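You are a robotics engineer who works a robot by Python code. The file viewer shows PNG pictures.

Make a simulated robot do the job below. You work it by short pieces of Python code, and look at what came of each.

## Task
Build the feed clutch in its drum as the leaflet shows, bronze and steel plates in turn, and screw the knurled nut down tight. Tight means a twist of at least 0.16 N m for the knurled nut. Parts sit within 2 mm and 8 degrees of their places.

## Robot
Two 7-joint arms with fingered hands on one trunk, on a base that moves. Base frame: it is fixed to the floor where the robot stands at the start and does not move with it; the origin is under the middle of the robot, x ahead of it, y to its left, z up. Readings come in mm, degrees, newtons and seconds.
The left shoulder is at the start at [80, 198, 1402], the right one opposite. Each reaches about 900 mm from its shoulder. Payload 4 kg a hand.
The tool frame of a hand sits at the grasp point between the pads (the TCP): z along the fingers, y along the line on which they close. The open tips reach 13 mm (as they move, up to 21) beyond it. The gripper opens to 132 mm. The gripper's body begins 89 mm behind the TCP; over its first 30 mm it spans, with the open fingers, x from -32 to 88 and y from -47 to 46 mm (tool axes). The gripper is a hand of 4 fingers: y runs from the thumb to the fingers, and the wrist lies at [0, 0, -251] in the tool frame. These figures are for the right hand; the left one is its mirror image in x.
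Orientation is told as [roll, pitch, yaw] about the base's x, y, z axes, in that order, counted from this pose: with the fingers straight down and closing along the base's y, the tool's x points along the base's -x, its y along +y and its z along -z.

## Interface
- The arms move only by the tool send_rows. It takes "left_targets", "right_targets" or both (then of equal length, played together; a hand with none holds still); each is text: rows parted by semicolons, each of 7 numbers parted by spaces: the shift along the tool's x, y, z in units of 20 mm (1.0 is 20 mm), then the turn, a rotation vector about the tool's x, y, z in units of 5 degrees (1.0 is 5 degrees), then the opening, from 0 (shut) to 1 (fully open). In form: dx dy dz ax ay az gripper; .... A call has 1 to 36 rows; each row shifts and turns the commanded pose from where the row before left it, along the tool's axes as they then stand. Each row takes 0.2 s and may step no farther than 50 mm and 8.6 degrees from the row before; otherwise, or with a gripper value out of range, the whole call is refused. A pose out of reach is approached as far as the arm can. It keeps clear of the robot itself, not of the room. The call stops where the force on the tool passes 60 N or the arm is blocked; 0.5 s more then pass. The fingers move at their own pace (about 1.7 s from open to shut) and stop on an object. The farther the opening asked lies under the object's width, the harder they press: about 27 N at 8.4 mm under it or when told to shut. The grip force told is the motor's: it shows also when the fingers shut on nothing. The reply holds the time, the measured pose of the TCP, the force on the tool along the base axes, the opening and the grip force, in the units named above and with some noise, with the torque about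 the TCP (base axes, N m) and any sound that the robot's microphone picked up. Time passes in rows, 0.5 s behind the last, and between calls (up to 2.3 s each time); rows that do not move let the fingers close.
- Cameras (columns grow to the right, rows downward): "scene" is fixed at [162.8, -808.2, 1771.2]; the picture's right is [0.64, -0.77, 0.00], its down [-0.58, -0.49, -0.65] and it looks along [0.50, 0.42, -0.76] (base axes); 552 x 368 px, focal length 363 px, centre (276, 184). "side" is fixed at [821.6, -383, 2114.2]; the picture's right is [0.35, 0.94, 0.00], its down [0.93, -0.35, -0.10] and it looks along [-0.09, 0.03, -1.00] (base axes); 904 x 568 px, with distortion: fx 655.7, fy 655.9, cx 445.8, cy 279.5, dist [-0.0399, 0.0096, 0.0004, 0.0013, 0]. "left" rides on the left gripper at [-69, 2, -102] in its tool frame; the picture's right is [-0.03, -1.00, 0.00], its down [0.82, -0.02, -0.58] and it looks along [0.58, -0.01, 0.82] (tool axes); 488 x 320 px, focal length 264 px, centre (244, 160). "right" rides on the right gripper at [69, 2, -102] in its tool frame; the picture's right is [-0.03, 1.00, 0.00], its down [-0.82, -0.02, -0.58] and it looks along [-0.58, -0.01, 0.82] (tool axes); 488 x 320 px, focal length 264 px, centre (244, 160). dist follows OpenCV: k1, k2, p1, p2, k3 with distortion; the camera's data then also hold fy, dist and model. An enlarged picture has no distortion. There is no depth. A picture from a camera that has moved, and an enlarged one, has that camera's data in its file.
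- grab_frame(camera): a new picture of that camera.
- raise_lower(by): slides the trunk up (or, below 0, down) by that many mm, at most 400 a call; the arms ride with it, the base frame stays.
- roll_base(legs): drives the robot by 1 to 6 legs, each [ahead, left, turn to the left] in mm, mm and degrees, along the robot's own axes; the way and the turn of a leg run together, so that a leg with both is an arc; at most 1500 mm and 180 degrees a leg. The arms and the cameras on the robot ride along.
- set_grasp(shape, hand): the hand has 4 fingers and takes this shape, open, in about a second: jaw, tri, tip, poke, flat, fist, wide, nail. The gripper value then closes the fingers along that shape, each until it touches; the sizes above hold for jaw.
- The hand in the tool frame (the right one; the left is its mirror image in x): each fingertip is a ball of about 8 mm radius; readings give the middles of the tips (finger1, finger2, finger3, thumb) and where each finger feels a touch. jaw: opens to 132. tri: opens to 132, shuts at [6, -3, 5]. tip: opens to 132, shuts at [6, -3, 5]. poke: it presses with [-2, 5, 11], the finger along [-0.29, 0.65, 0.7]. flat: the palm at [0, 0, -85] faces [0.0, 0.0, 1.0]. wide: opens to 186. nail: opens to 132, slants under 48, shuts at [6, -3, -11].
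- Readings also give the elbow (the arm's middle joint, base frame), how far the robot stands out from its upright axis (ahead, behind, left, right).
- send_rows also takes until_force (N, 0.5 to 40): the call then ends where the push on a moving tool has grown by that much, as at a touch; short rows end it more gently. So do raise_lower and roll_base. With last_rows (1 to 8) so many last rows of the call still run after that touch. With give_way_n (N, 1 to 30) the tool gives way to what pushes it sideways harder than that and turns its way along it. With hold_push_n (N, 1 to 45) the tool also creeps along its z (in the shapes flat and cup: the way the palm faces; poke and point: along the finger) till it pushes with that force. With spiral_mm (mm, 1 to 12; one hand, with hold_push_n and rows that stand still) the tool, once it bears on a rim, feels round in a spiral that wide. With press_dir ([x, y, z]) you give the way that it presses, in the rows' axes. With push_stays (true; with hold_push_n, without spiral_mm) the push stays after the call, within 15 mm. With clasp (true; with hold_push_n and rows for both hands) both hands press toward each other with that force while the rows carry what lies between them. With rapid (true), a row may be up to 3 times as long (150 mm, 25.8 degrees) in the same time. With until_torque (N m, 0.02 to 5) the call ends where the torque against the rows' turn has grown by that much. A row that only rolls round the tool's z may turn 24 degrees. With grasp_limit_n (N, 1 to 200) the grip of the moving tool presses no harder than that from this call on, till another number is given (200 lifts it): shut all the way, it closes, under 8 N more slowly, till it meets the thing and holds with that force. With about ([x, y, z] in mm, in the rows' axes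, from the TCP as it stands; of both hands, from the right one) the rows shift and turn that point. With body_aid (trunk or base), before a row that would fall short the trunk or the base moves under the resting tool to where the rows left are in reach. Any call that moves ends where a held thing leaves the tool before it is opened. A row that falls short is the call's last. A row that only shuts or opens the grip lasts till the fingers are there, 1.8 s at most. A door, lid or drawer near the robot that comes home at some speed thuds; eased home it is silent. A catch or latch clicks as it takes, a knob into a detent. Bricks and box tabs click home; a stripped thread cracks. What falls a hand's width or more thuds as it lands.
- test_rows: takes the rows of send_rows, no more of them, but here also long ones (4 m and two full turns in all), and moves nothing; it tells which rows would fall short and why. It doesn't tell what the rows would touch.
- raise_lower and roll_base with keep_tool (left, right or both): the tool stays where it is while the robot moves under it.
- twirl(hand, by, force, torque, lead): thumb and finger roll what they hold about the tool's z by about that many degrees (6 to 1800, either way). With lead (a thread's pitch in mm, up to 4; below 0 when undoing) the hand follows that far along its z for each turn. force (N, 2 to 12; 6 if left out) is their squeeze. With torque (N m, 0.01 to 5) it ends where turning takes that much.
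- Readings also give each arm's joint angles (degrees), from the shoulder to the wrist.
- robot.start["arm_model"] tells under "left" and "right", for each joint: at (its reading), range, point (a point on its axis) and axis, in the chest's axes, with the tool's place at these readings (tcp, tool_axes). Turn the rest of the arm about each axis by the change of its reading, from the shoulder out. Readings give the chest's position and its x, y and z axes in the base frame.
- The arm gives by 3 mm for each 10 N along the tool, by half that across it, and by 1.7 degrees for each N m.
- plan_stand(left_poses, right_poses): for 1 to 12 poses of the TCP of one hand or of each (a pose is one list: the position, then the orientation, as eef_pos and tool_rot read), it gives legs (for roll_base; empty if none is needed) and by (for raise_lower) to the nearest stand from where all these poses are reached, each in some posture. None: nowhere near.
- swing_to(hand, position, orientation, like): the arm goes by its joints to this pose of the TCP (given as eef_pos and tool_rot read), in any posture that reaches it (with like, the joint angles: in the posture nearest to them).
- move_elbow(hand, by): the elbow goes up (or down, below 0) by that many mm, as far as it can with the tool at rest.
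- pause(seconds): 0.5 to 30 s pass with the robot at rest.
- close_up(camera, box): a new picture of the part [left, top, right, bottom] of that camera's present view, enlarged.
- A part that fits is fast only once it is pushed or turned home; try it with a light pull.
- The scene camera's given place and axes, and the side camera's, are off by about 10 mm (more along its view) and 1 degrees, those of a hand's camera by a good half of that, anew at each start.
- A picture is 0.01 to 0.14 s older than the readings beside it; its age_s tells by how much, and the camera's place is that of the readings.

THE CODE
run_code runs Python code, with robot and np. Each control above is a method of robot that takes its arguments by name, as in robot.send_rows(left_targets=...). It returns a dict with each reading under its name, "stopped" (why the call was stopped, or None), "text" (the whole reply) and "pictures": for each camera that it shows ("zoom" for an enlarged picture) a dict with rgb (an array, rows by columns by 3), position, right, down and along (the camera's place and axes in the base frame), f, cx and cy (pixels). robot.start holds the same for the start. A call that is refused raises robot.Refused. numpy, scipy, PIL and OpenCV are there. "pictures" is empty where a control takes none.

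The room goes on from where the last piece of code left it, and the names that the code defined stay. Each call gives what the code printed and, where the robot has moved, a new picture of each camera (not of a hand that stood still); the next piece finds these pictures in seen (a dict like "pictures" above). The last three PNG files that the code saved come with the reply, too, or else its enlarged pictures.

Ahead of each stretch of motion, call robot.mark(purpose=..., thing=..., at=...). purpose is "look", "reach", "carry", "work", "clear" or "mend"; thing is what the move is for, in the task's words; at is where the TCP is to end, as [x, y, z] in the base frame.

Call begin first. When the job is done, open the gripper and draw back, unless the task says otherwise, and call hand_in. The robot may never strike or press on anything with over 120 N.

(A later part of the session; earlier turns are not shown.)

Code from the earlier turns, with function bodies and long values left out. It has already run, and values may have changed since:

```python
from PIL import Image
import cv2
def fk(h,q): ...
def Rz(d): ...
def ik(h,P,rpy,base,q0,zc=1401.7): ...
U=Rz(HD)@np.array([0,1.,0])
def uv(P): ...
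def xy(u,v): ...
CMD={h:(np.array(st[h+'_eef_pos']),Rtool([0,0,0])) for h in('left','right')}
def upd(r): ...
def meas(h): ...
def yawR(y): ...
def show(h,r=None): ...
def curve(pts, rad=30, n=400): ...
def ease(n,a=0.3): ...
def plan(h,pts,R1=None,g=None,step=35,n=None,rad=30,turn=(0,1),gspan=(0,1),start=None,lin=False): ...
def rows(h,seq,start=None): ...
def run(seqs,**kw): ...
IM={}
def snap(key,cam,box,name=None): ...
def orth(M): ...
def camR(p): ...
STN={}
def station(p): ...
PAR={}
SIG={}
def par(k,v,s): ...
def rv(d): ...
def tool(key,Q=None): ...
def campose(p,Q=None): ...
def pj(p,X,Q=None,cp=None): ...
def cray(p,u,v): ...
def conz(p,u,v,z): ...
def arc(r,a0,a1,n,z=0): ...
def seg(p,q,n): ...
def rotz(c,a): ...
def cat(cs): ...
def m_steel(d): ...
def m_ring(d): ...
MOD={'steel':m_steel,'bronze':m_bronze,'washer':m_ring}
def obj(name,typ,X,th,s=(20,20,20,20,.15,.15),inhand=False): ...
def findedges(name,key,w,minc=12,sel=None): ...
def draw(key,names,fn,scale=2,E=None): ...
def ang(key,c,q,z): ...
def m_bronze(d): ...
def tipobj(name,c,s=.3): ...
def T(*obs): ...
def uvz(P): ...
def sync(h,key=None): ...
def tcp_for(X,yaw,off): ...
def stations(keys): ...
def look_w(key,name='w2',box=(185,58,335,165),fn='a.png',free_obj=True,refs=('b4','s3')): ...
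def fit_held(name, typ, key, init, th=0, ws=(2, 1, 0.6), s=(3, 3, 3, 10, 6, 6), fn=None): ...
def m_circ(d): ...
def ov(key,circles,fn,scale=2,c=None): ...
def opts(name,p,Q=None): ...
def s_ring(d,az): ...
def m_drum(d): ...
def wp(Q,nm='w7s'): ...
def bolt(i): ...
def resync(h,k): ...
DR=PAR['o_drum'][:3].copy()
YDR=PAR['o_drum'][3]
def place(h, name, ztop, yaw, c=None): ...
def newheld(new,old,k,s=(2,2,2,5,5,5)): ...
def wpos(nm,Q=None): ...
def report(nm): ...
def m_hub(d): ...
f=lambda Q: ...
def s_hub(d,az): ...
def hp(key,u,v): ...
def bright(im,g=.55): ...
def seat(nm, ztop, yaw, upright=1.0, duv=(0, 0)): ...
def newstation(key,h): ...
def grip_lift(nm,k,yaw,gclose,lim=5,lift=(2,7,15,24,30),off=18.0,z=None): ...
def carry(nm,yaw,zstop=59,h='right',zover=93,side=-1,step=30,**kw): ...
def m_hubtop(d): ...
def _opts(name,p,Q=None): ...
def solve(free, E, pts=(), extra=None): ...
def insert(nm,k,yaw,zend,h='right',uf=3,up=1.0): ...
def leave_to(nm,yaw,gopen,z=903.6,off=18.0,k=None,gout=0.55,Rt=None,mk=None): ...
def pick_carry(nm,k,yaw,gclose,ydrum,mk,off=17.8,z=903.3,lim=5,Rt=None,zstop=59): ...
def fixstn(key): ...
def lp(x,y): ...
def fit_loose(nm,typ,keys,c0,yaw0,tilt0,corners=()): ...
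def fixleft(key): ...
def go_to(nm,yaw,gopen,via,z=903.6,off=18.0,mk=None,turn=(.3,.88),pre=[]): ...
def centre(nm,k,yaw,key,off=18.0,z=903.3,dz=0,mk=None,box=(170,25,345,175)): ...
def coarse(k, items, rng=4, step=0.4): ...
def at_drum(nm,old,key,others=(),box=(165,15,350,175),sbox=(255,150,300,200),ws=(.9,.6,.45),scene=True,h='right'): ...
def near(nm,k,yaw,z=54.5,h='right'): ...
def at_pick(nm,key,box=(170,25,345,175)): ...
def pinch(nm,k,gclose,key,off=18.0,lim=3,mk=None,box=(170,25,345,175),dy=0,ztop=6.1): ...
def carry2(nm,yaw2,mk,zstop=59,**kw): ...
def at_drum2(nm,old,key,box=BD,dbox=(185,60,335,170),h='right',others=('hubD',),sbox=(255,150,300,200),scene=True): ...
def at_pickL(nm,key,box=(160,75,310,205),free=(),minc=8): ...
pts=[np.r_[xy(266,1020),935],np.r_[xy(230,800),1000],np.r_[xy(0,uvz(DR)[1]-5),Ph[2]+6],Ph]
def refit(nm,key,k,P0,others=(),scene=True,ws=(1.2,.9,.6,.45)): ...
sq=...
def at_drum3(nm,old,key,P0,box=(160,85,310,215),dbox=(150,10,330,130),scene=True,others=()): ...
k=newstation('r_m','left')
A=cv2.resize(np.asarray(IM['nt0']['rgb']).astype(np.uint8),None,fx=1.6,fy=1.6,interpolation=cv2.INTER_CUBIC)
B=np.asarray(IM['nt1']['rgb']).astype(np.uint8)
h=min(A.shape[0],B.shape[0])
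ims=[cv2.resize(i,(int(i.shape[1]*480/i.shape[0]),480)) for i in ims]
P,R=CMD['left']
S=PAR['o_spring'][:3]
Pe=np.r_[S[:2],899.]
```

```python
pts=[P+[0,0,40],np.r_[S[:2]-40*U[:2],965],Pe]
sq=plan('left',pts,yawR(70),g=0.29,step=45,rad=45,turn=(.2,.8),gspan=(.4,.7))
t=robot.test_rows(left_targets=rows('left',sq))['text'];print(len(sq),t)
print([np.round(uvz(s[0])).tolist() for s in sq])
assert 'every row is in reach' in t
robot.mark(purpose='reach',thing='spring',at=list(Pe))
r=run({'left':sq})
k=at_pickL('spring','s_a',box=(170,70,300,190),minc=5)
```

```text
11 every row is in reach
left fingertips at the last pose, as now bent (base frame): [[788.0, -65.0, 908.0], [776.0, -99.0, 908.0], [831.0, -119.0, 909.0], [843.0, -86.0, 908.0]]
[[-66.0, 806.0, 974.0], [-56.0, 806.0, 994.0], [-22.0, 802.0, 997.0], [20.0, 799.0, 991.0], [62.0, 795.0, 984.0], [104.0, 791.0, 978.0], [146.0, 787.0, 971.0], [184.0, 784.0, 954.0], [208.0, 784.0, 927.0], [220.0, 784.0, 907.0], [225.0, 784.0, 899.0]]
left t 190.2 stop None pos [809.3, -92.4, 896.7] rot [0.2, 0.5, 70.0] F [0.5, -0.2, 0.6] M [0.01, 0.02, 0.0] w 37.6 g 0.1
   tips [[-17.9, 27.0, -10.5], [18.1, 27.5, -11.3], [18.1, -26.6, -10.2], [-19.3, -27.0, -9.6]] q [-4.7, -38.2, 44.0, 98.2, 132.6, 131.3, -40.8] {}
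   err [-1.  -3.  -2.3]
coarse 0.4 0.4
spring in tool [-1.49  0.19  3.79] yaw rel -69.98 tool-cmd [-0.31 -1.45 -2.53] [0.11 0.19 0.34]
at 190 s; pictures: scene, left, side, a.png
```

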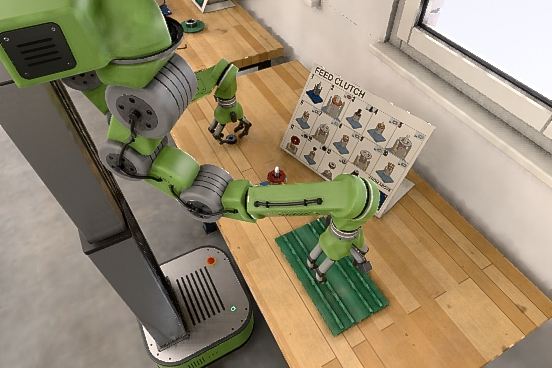

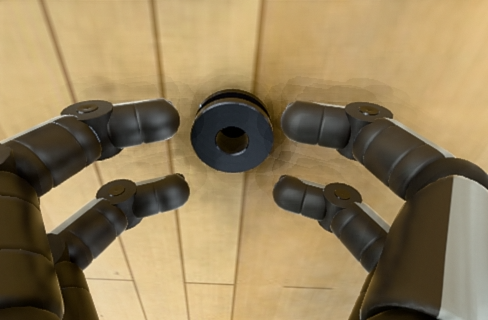

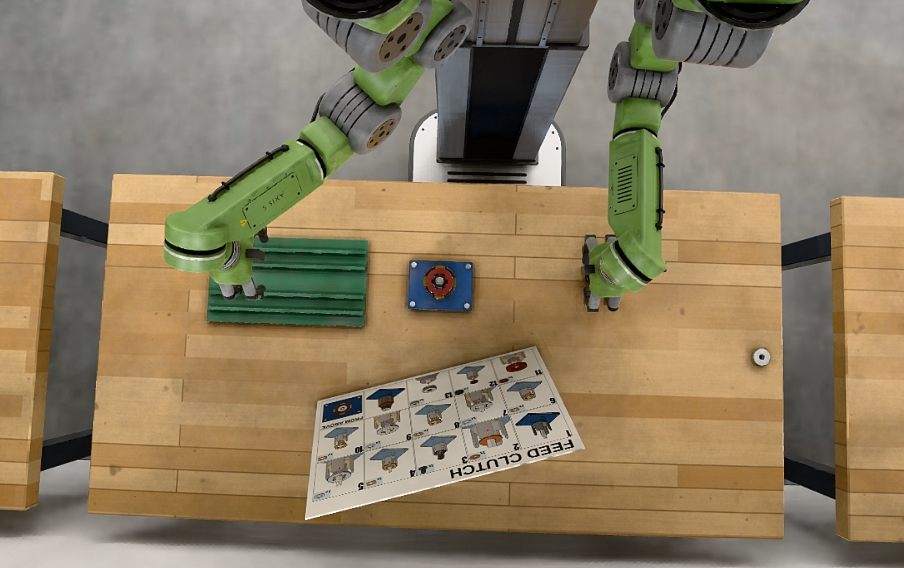

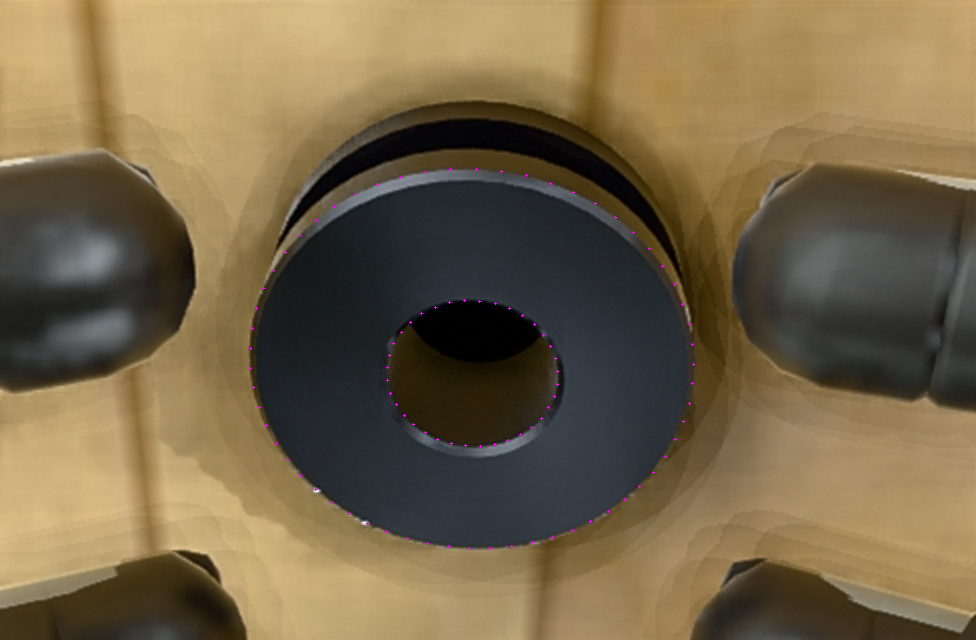

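```python
resync('left',k)
R=yawR(70)
sq=[(np.r_[S[:2],z],R,0.29) for z in (891,885,880.5,878.3,877.8)]
robot.mark(purpose='reach',thing='spring',at=list(sq[-1][0]))
r=run({'left':sq},until_force=2.5)
k=at_pickL('spring','s_b',box=(170,100,300,220),minc=5)
```

```text
left t 191.6 stop None pos [811.0, -90.0, 879.0] rot [-0.4, 0.0, 69.9] F [0.5, 0.1, 0.4] M [0.03, 0.0, 0.01] w 37.6 g 0.1
   tips [[-17.9, 27.0, -10.5], [18.1, 27.5, -11.3], [18.1, -26.6, -10.2], [-19.3, -27.0, -9.6]] q [-4.6, -36.9, 40.4, 97.9, 135.5, 126.1, -37.6] {}
   err [ 0.7 -0.6  1.2]
coarse 0.8 0.8
spring in tool [  0.8    0.41 -15.04] yaw rel -69.9 tool-cmd [ 0.75  0.58 -0.16] [0.12 0.22 0.31]
at 192 s; pictures: scene, left, side, a.png
```

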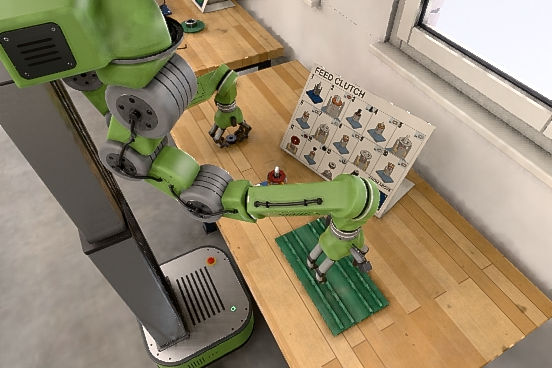

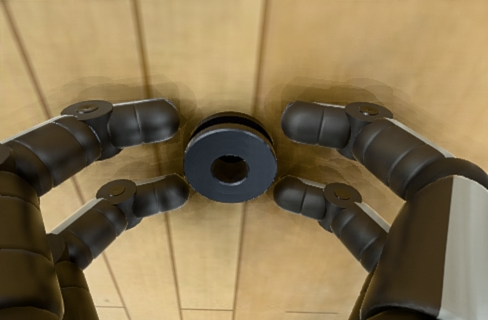

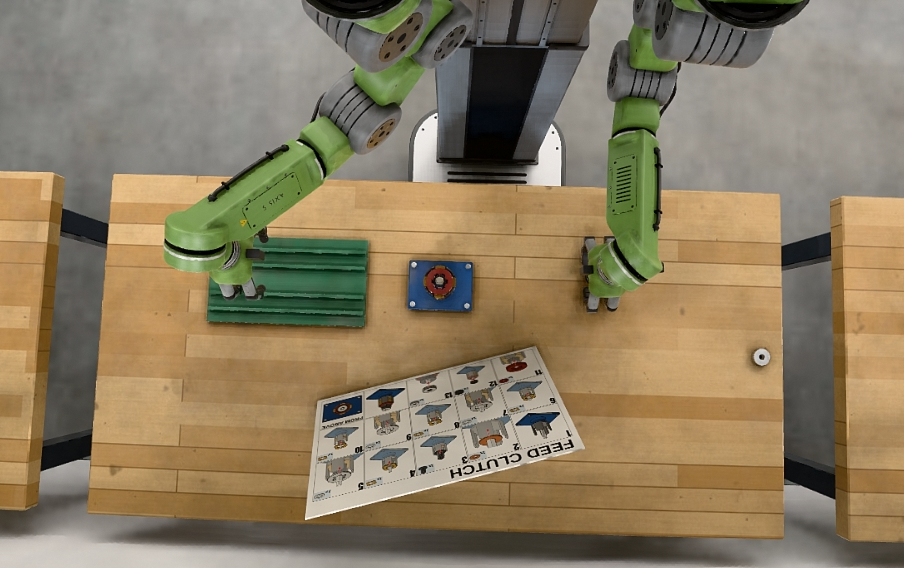

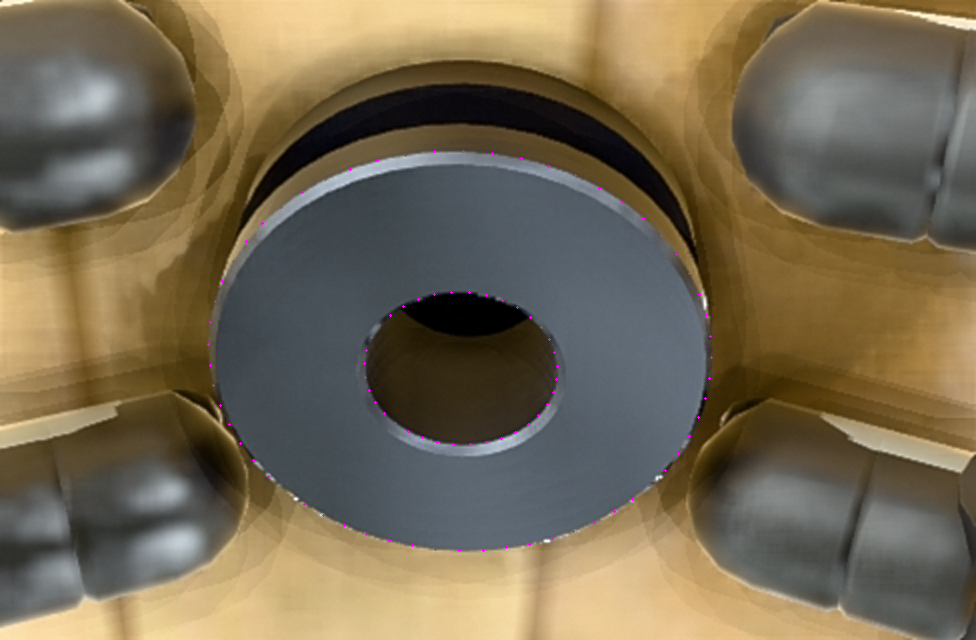

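```python
resync('left',k)
P=np.r_[S[:2],877.6]
r=run({'left':[(P,R,0.29),(P,R,0.0)]},grasp_limit_n=6)
snap('s_c','left',(170,100,300,220),'a.png')
if r['left_gripper_width']>15:
    robot.mark(purpose='carry',thing='spring',at=list(P+[0,0,20]))
    r=run({'left':[(P+[0,0,z],R,0.0) for z in (4,12,20)]})
    snap('s_d','left',(170,100,300,220))
    fit_held('sh0','spring','s_c',(0,-0.3,-15),ws=(1.5,1,.6,.5),s=(3,3,3,.01,6,6))
    fit_held('sh1','spring','s_d',(0,-0.3,-15),ws=(1.5,1,.6,.5),s=(3,3,3,.01,6,6),fn='b.png')
```

```text
left t 193.2 stop None pos [810.9, -89.9, 878.5] rot [0.2, -0.2, 69.9] F [0.5, 1.2, -1.1] M [0.0, -0.01, -0.05] w 18.0 g 5.8
   tips [[-18.0, 17.3, -10.2], [17.5, 15.5, -11.1], [18.4, -17.6, -10.2], [-19.3, -18.2, -11.6]] q [-4.8, -36.7, 40.7, 97.3, 134.9, 126.8, -37.9] {'left_touch': [[-14.5, 12.2, -4.2], [13.7, 11.3, -4.9], [14.1, -11.7, -4.5], [-14.0, -13.2, -6.0]]}
   err [ 0.6 -0.5  0.9]
left t 194.3 stop None pos [810.1, -89.9, 898.3] rot [0.1, -0.2, 69.9] F [0.1, -0.1, -0.6] M [-0.02, -0.01, -0.04] w 18.0 g 5.8
   tips [[-18.0, 17.3, -10.2], [17.5, 15.5, -11.1], [18.4, -17.6, -10.2], [-19.3, -18.2, -11.6]] q [-4.9, -38.3, 44.2, 98.3, 131.7, 131.6, -40.8] {'left_touch': [[-14.6, 11.9, -4.3], [14.0, 10.8, -4.2], [14.2, -11.8, -3.7], [-13.8, -13.8, -5.1]]}
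   err [-0.2 -0.5  0.7]
sh0 in tool [  0.14  -0.46 -15.59] yaw 0.0 tilt [-0.2  0.2] +- [0.37 0.09 0.5  0.01 0.71 0.74] n 91
sh1 in tool [  0.16  -0.63 -15.62] yaw -0.0 tilt [-0.2  0.1] +- [0.32 0.08 0.43 0.01 0.7  0.68] n 95
at 194 s; pictures: scene, left, side, a.png, b.png
```

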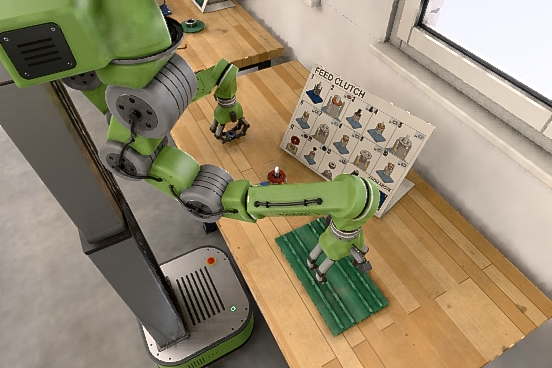

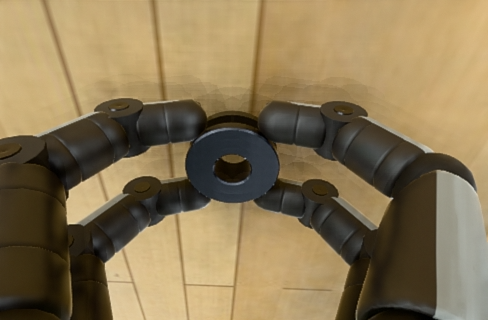

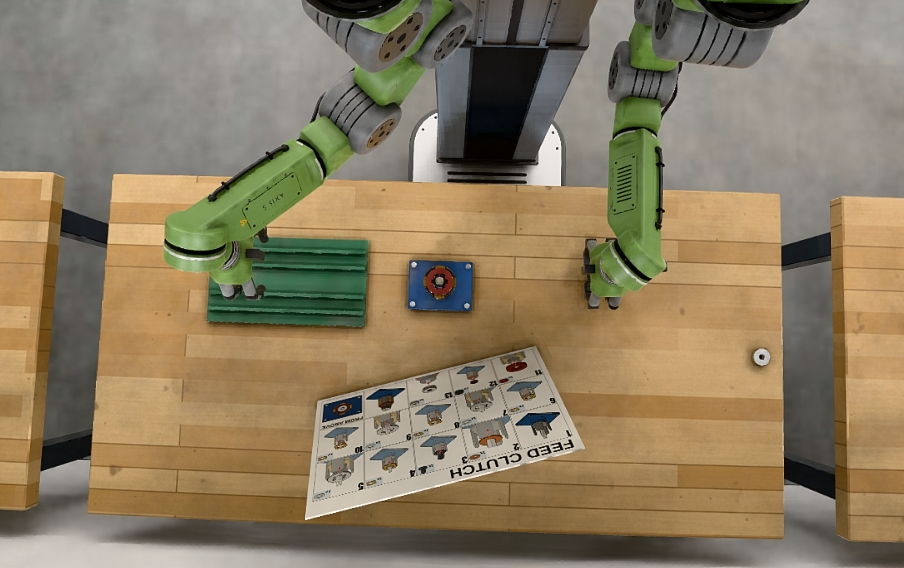

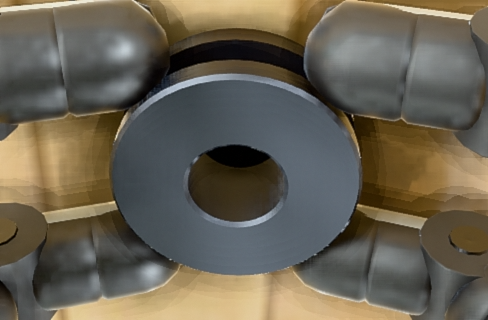

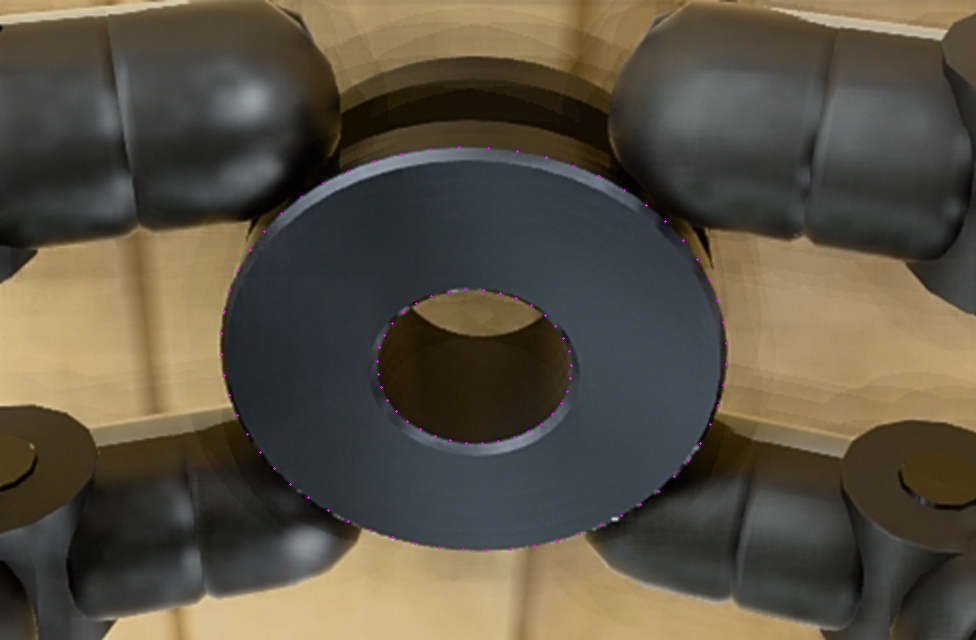

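```python
Ph,Rh=seat('sh1',98,70,upright=0)
P=CMD['left'][0]
pts=[np.r_[P[:2]-40*U[:2],985],np.r_[Ph[:2]+70*U[:2],Ph[2]+8],Ph]
sq=plan('left',pts,Rh,step=42,rad=60)
t=robot.test_rows(left_targets=rows('left',sq))['text'];print(len(sq),t)
print([np.round(uvz(s[0])).tolist() for s in sq])
assert 'every row is in reach' in t
robot.mark(purpose='carry',thing='spring',at=list(Ph))
r=run({'left':sq})
k=at_drum2('sh2','sh1','s_e',box=(170,100,300,220),dbox=(160,0,330,115),h='left',others=(),scene=False)
```

```text
11 every row is in reach
left fingertips at the last pose, as now bent (base frame): [[710.0, -348.0, 1017.0], [699.0, -382.0, 1018.0], [730.0, -393.0, 1017.0], [744.0, -359.0, 1018.0]]
[[221.0, 784.0, 906.0], [212.0, 784.0, 927.0], [194.0, 784.0, 957.0], [162.0, 787.0, 983.0], [123.0, 792.0, 995.0], [82.0, 797.0, 1002.0], [41.0, 802.0, 1008.0], [-0.0, 805.0, 1010.0], [-35.0, 807.0, 1009.0], [-57.0, 807.0, 1007.0], [-67.0, 807.0, 1006.0]]
left t 196.9 stop None pos [719.5, -371.7, 1008.5] rot [0.2, -0.1, 69.9] F [-0.3, -0.4, -0.7] M [0.01, 0.01, 0.01] w 17.9 g 5.6
   tips [[-18.0, 16.9, -10.6], [17.5, 15.5, -11.1], [18.4, -17.6, -10.2], [-19.3, -18.2, -11.6]] q [-48.6, -5.8, 53.3, 70.0, 107.8, 161.9, -21.3] {'left_touch': [[-14.0, 12.2, -3.6], [14.6, 10.4, -4.6], [14.4, -11.9, -3.8], [-15.6, -13.0, -4.4]]}
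   err [-1.7 -3.5  2.3]
coarse 2.4 0.8
sh2 in tool [  0.06  -0.89 -15.52] vs drum u,v,z [ 1.6   2.35 97.32] yaw vs drum 92.76 tilt u,v [-0.1  0.2]
tool-cmd [ 2.48  0.64 -0.57] +- [0.16 0.22 0.62] [0.32 0.08 0.43 4.   0.71 0.68]
at 197 s; pictures: scene, left, side, a.png
```

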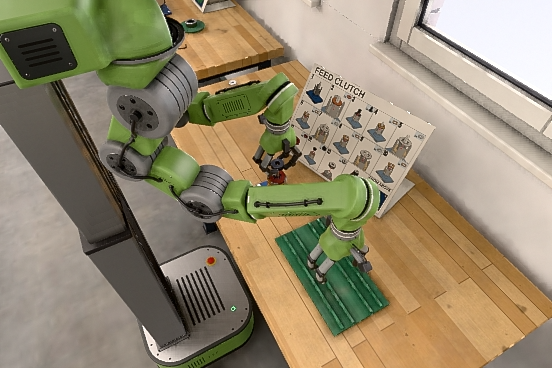

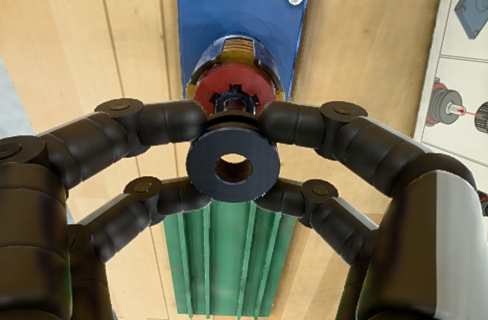

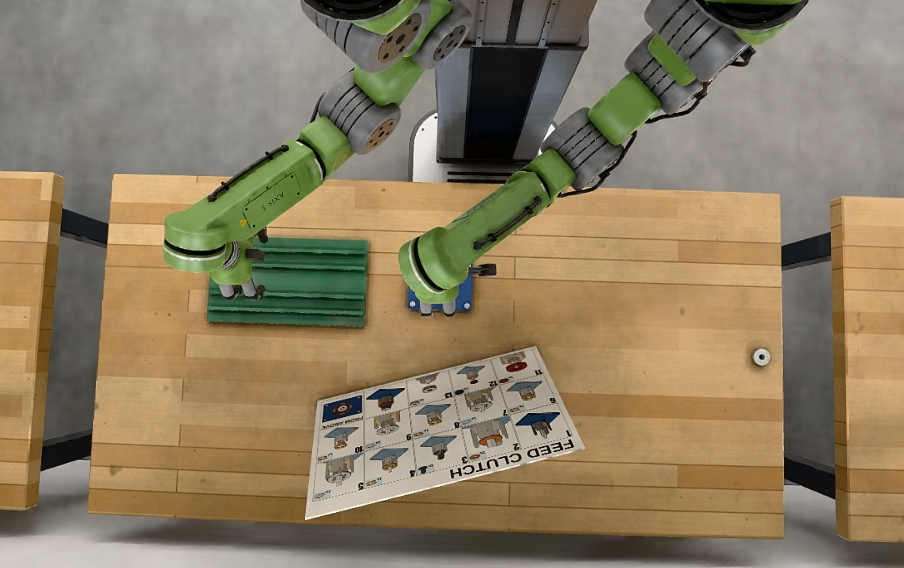

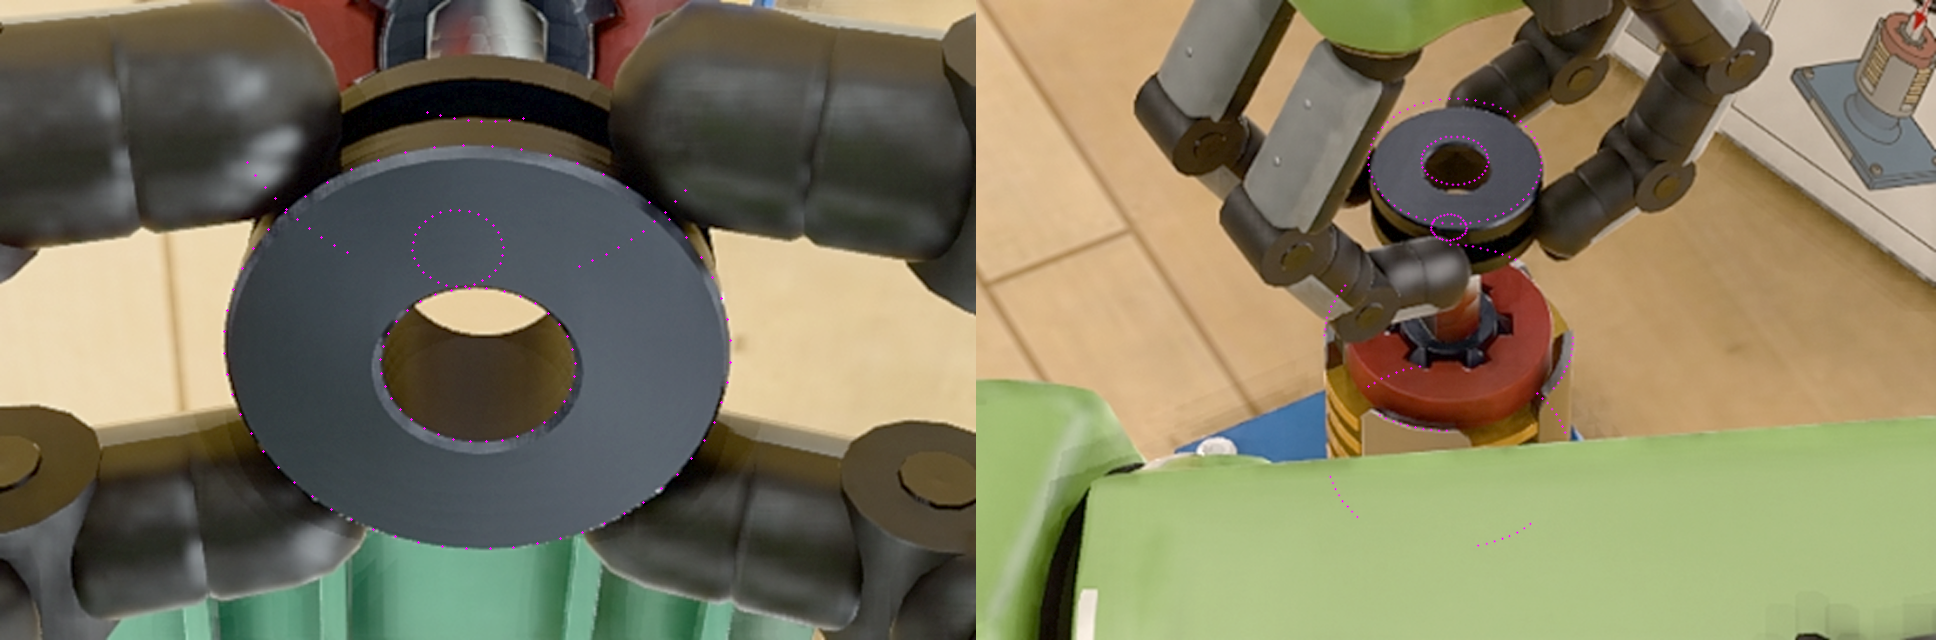

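```python
def refit2(nm,key,k,P0=None,others=('redD',),scene=True,ws=(2.2,1.5,.9,.6,.45)):
    if P0 is not None: PAR[k][:3]=np.array(P0)-STN[k][0]
    for w in ws:
        E=[findedges(nm,key,.6),findedges('drum',key+'d',w*.8,8)]+[findedges(o,key+'d',w*.8,6) for o in others]
        if scene: E.append(findedges(nm,key+'s',w,8))
        C=solve([k,'o_'+nm],E)
    report(nm);print('tool',tool(k)[0],'+-',C[k][:3],C['o_'+nm])
    Image.fromarray(bright(np.hstack([draw(key+'d',[nm,'drum',*others],None),cv2.resize(draw(key+'s',[nm,'drum',*others],None),(960,640))]),.7)).save('a.png')
refit2('sh2','s_e',k,tool(k)[0]-1.5*U)
```

```text
sh2 in tool [  0.25  -0.89 -15.25] vs drum u,v,z [-1.51  1.32 98.16] yaw vs drum 92.79 tilt u,v [0.3 0.9]
tool [ 721.58 -369.86 1006.69] +- [0.11 0.14 0.45] [0.22 0.08 0.3  4.   0.62 0.47]
at 197 s; pictures: a.png
```

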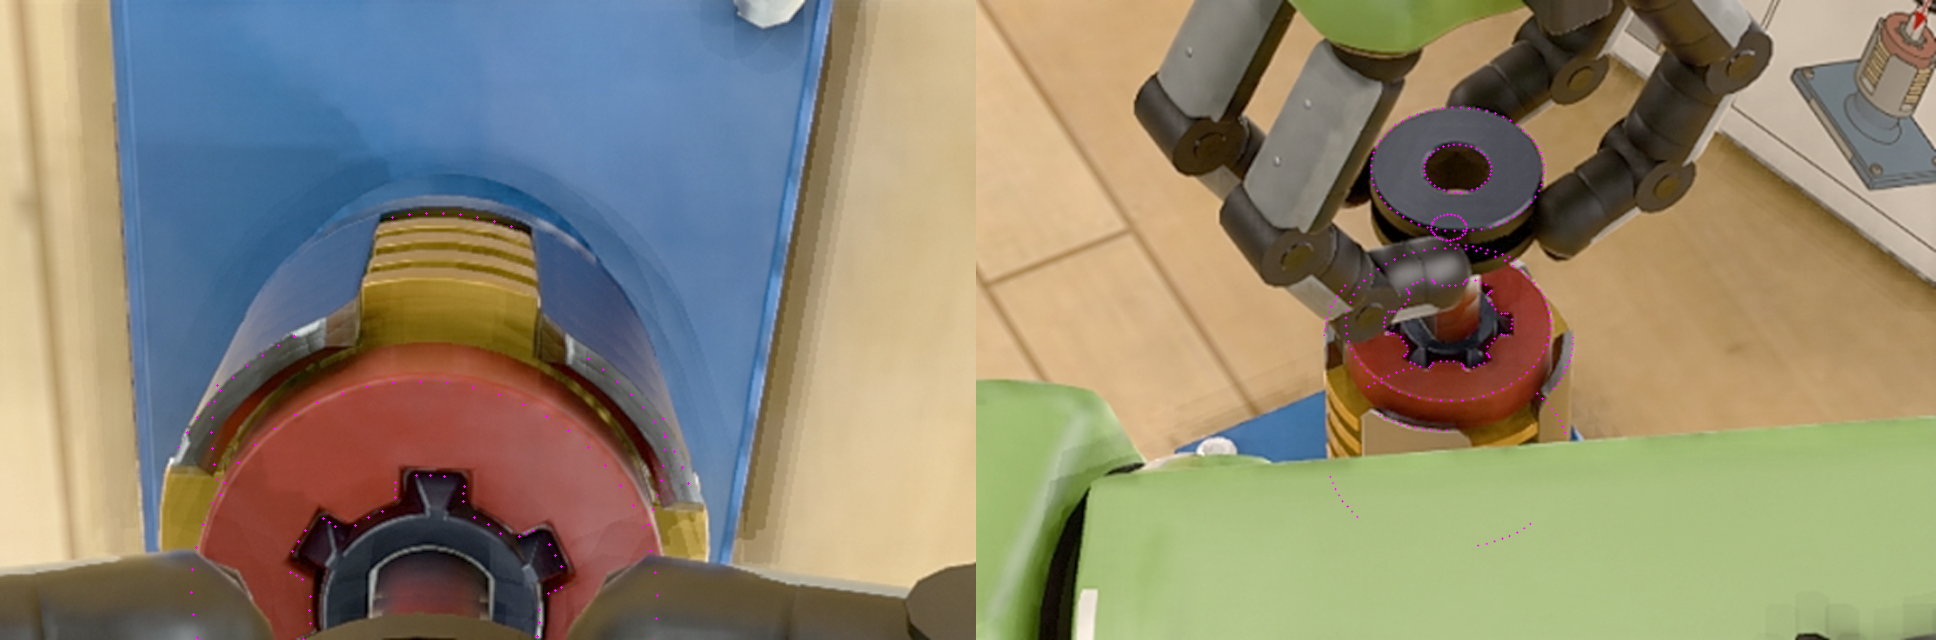

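```python
resync('left',k)
sq=[(*seat('sh2',z,92.79+YDR,upright=.5),0.0) for z in (96.5,93,87,82,79.5)]
robot.mark(purpose='carry',thing='spring',at=list(sq[-1][0]))
r=run({'left':sq},until_force=3)
def at_drum4(nm,old,key,P0,box=(170,100,300,220),dbox=(160,20,320,130),others=('redD',)):
    snap(key,'left',box);k=newstation(key,'left');snap(key+'s','scene',(260,155,296,187));snap(key+'d','left',dbox)
    SIG[k][:3]=1.5
    newheld(nm,old,k,(2,2,2,.01,5,5));PAR[k][:3]=np.array(P0)-STN[k][0]
    for w in(1.5,1.,.7):
        E=[findedges(nm,key,w)];solve(['o_'+nm],E)
    for w in (1.8,1.3,.9,.6,.45):
        E=[findedges(nm,key,.5),findedges('drum',key+'d',w*.7,8),findedges('drum',key,w*.7,8,sel=None),findedges(nm,key+'s',w,8)]+[findedges(o,key+'d',w*.7,6) for o in others]
        C=solve([k,'o_'+nm],E)
    report(nm);print('tool',tool(k)[0],'+-',C[k][:3],C['o_'+nm])
    Image.fromarray(bright(np.hstack([draw(key,[nm,'drum'],None),cv2.resize(draw(key+'s',[nm,'drum',*others],None),(960,640))]),.7)).save('a.png')
    Image.fromarray(bright(draw(key+'d',[nm,'drum',*others],None),.7)).save('b.png')
    return k
k=at_drum4('sh3','sh2','s_f',sq[-1][0])
```

```text
left t 198.4 stop None pos [719.4, -368.9, 987.6] rot [-0.3, -0.3, 69.9] F [-1.2, -0.5, -1.1] M [0.04, 0.01, 0.02] w 17.9 g 5.5
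   tips [[-18.0, 16.9, -10.6], [17.5, 15.5, -11.1], [18.4, -17.6, -10.2], [-19.3, -18.2, -11.6]] q [-48.9, -5.3, 47.8, 73.2, 113.0, 155.5, -15.5] {'left_touch': [[-14.4, 11.9, -4.2], [14.3, 10.6, -3.9], [14.0, -11.8, -4.4], [-14.6, -13.4, -4.9]]}
   err [-1.7 -0.9 -0.4]
sh3 in tool [ -0.29  -0.97 -15.99] vs drum u,v,z [ 0.71 -0.24 79.47] yaw vs drum 92.79 tilt u,v [-0.6 -0.1]
tool [ 720.86 -367.68  987.25] +- [0.08 0.12 0.25] [0.16 0.07 0.21 0.01 0.52 0.39]
at 198 s; pictures: scene, left, side, a.png, b.png
```

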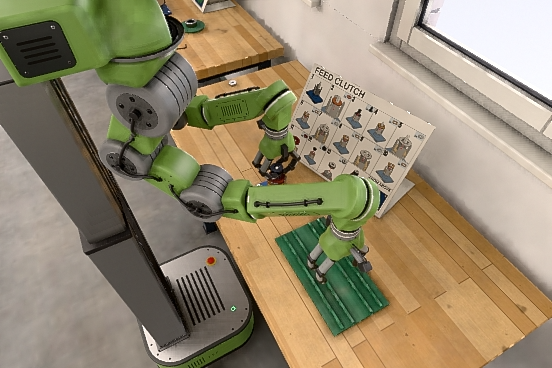

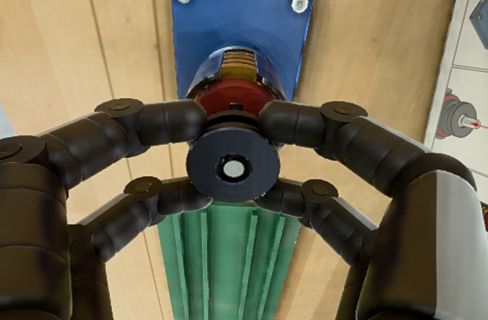

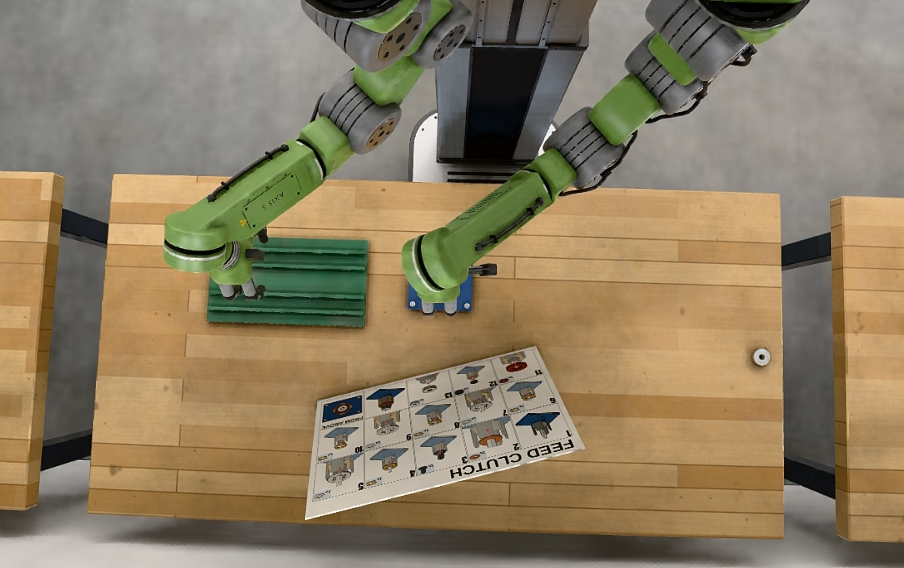

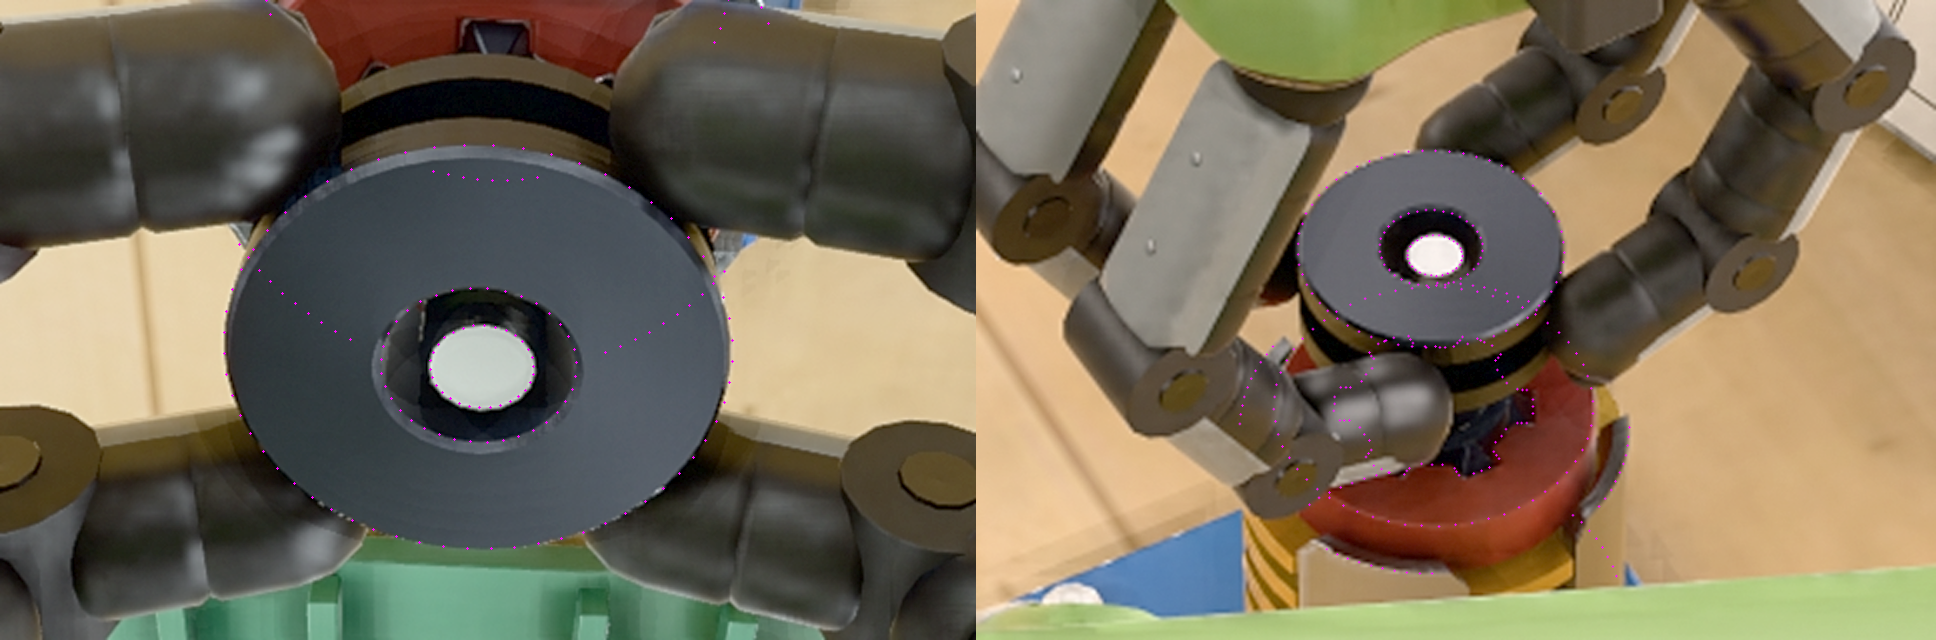

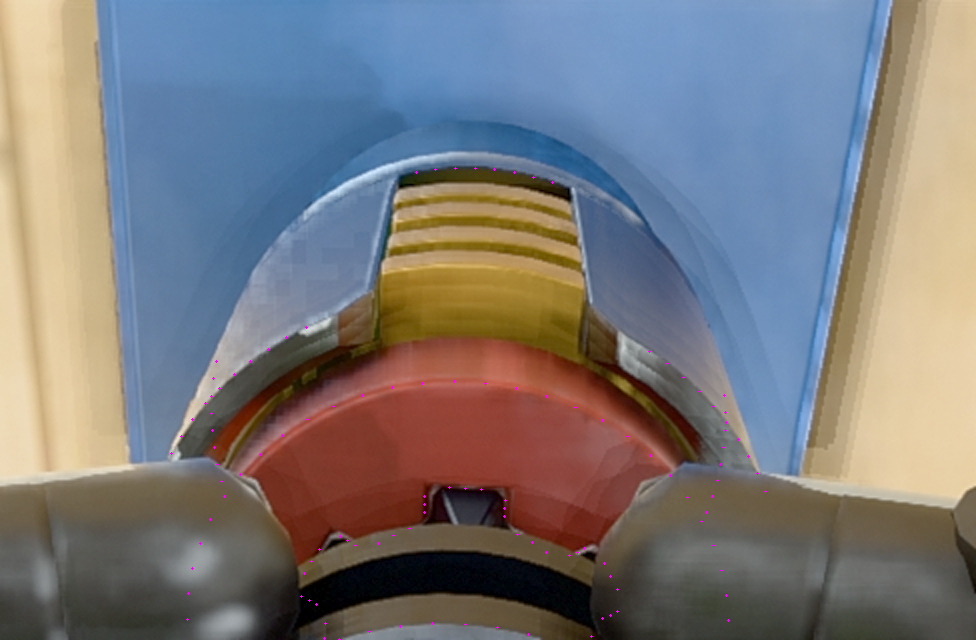

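```python
resync('left',k)
sq=[(*seat('sh3',z,92.79+YDR,upright=.5),0.0) for z in (79,77.5,75.5,73,69.5,66,63.5,62,60.8,59.8)]
robot.mark(purpose='carry',thing='spring',at=list(sq[-1][0]))
r=run({'left':sq},until_force=3.5)
P0=CMD['left'][0] if not r['stopped'] else np.r_[sq[-1][0][:2],CMD['left'][0][2]-1.]
k=at_drum4('sh4','sh3','s_g',P0)
```

```text
left t 200.8 stop stopped in row 10 (left hand): the force on the tool changed by as much as was asked; the commanded pose now lies on the row's line, as far along as the tool got pos [719.7, -370.1, 971.7] rot [-0.3, 0.5, 69.8] F [-0.9, 0.8, -0.6] M [-0.02, 0.0, 0.0] w 18.0 g 5.8
   tips [[-18.0, 16.9, -10.6], [17.5, 15.5, -11.1], [18.4, -17.6, -10.2], [-19.3, -18.2, -11.6]] q [-48.5, -3.8, 42.4, 75.9, 117.4, 151.1, -11.8] {'left_touch': [[-13.3, 12.3, -3.8], [13.9, 10.9, -4.3], [14.3, -11.8, -3.3], [-14.8, -12.7, -5.5]]}
   err [-1.  -1.6  4.1]
sh4 in tool [ -0.02  -0.97 -15.84] vs drum u,v,z [-0.16  0.31 63.68] yaw vs drum 92.75 tilt u,v [0.1 0. ]
tool [ 721.04 -368.65  971.61] +- [0.09 0.13 0.21] [0.15 0.07 0.21 0.01 0.5  0.39]
at 201 s; pictures: scene, left, side, a.png, b.png
```

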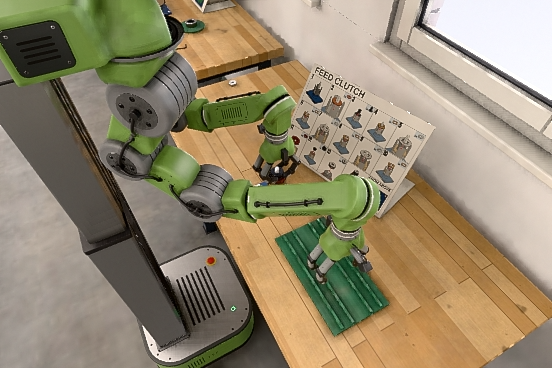

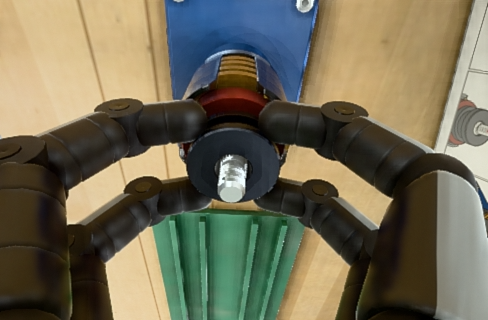

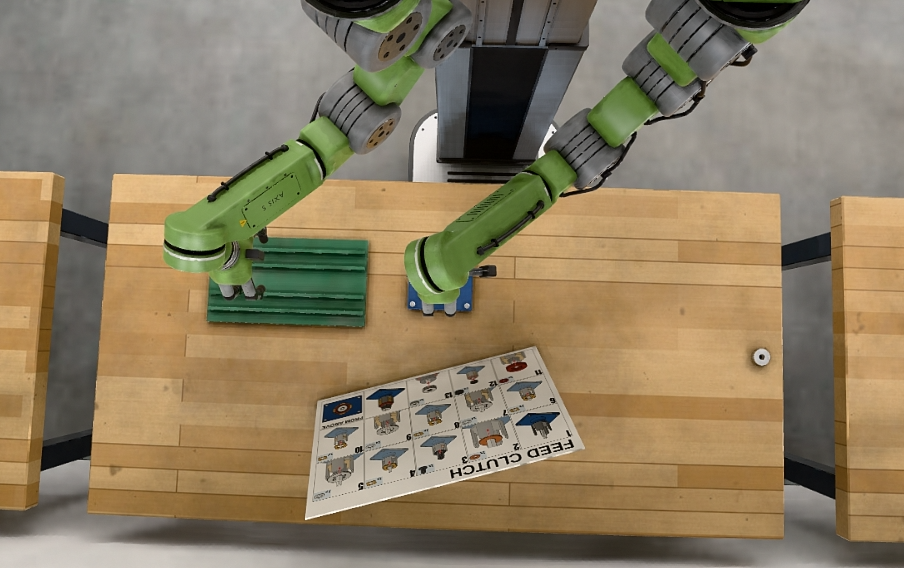

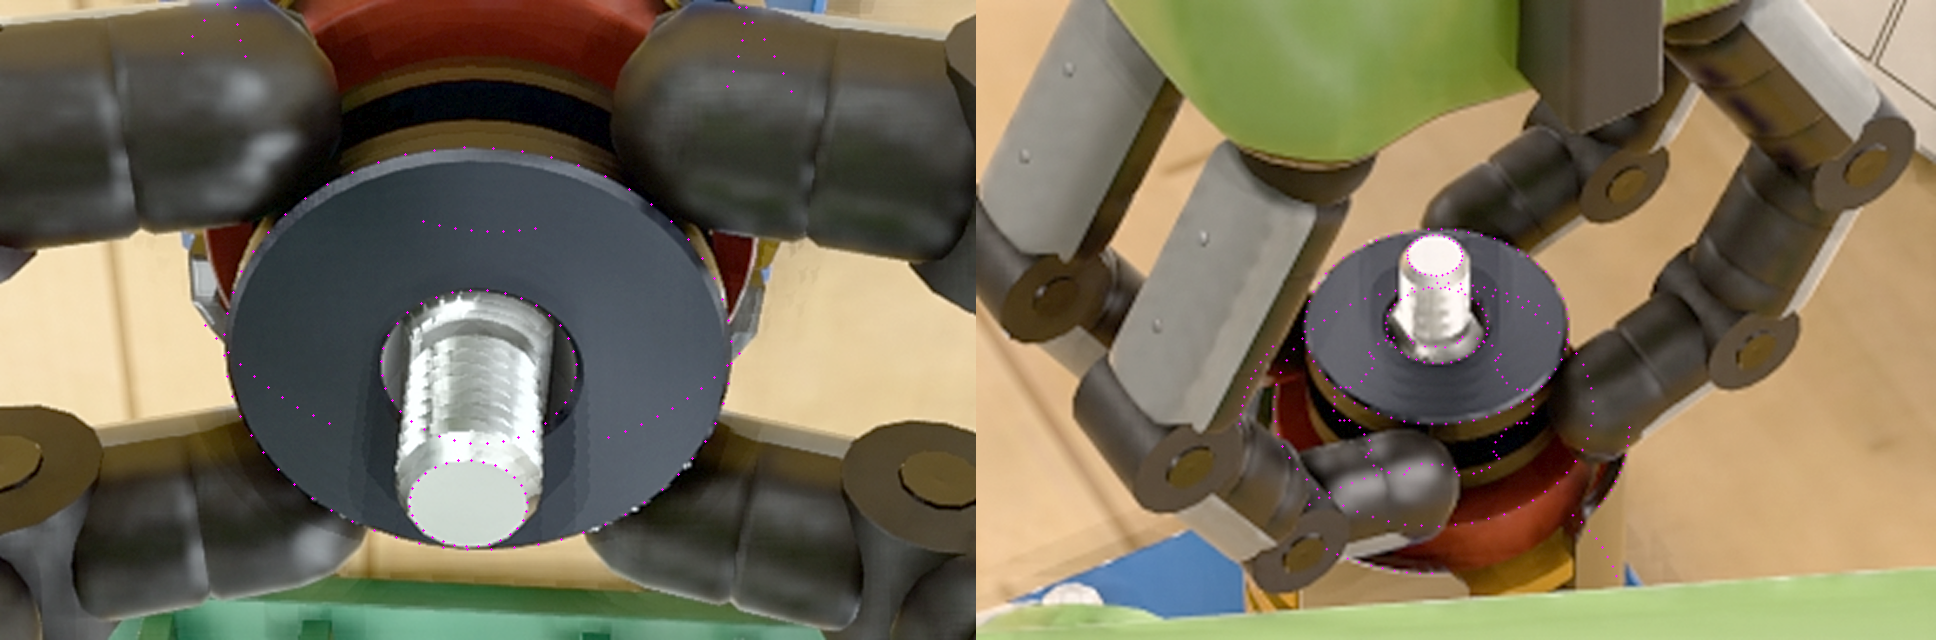

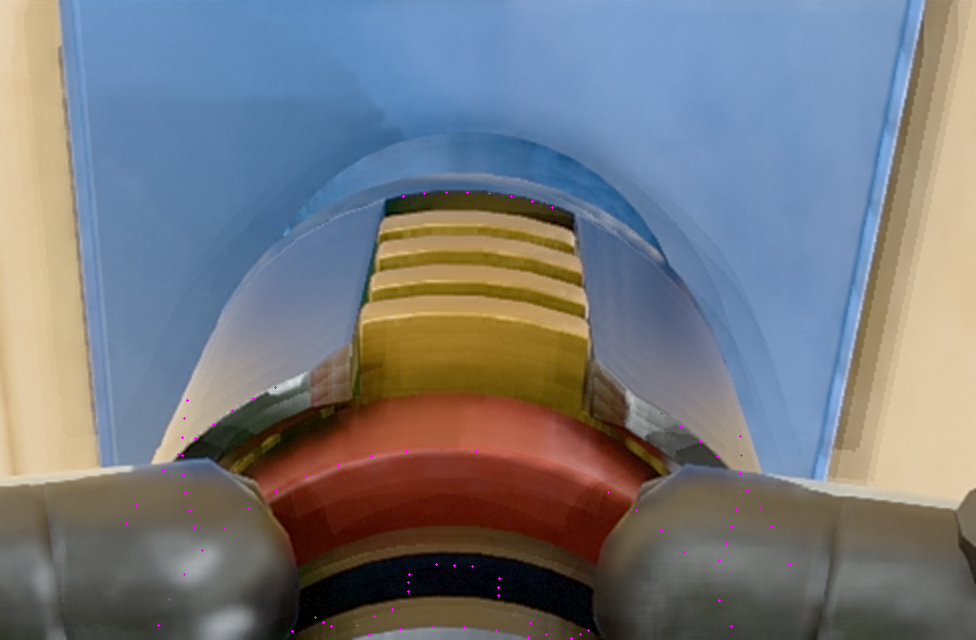

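```python
resync('left',k)
P,R=CMD['left']
robot.mark(purpose='clear',thing='spring',at=list(P))
r=run({'left':[(P,R,0.28)]})
snap('s_h','left',(170,80,300,220));k=newstation('s_h','left');snap('s_hs','scene',(260,155,296,187));snap('s_hd','left',(160,20,320,130))
SIG[k][:3]=1.5
obj('springD','spring',DR+[0,0,62.5],0,(3,3,3,.01,5,5))
for w in(1.2,.8,.5,.45):
    E=[findedges('drum','s_h',w*.8,8),findedges('drum','s_hd',w*.8,8),findedges('redD','s_hd',w*.8,8),findedges('springD','s_h',w,6),findedges('springD','s_hs',w,6)];C=solve([k,'o_springD'],E)
print(uvz(PAR['o_springD'][:3]-DR),PAR['o_springD'][3:],C)
Image.fromarray(bright(np.hstack([draw('s_h',['springD','drum'],None),cv2.resize(draw('s_hs',['springD','drum'],None),(960,640))]),.7)).save('a.png')
snap('th1','left',(208,145,258,205));Image.fromarray(cv2.resize(np.asarray(IM['th1']['rgb']).astype(np.uint8),None,fx=2,fy=2,interpolation=cv2.INTER_CUBIC)).save('b.png')
```

```text
left t 202.3 stop None pos [719.3, -370.1, 971.4] rot [-0.3, 0.5, 69.8] F [-0.4, -0.7, -0.4] M [0.01, -0.01, 0.04] w 36.4 g 0.1
   tips [[-18.5, 26.4, -9.6], [18.5, 27.8, -11.0], [17.8, -25.7, -11.0], [-19.0, -26.4, -11.1]] q [-48.5, -3.8, 42.3, 76.1, 117.5, 151.0, -11.7] {}
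   err [-1.7 -1.5 -0.2]
[ 0.   0.5 63.7] [0.   0.11 0.01] {('left', np.float64(741.7), np.float64(-303.4), np.float64(1074.1)): array([0.08, 0.1 , 0.19, 0.06, 0.06, 0.06]), 'o_springD': array([0.08, 0.08, 0.1 , 0.01, 0.43, 0.46])}
at 202 s; pictures: scene, left, side, a.png, b.png
```

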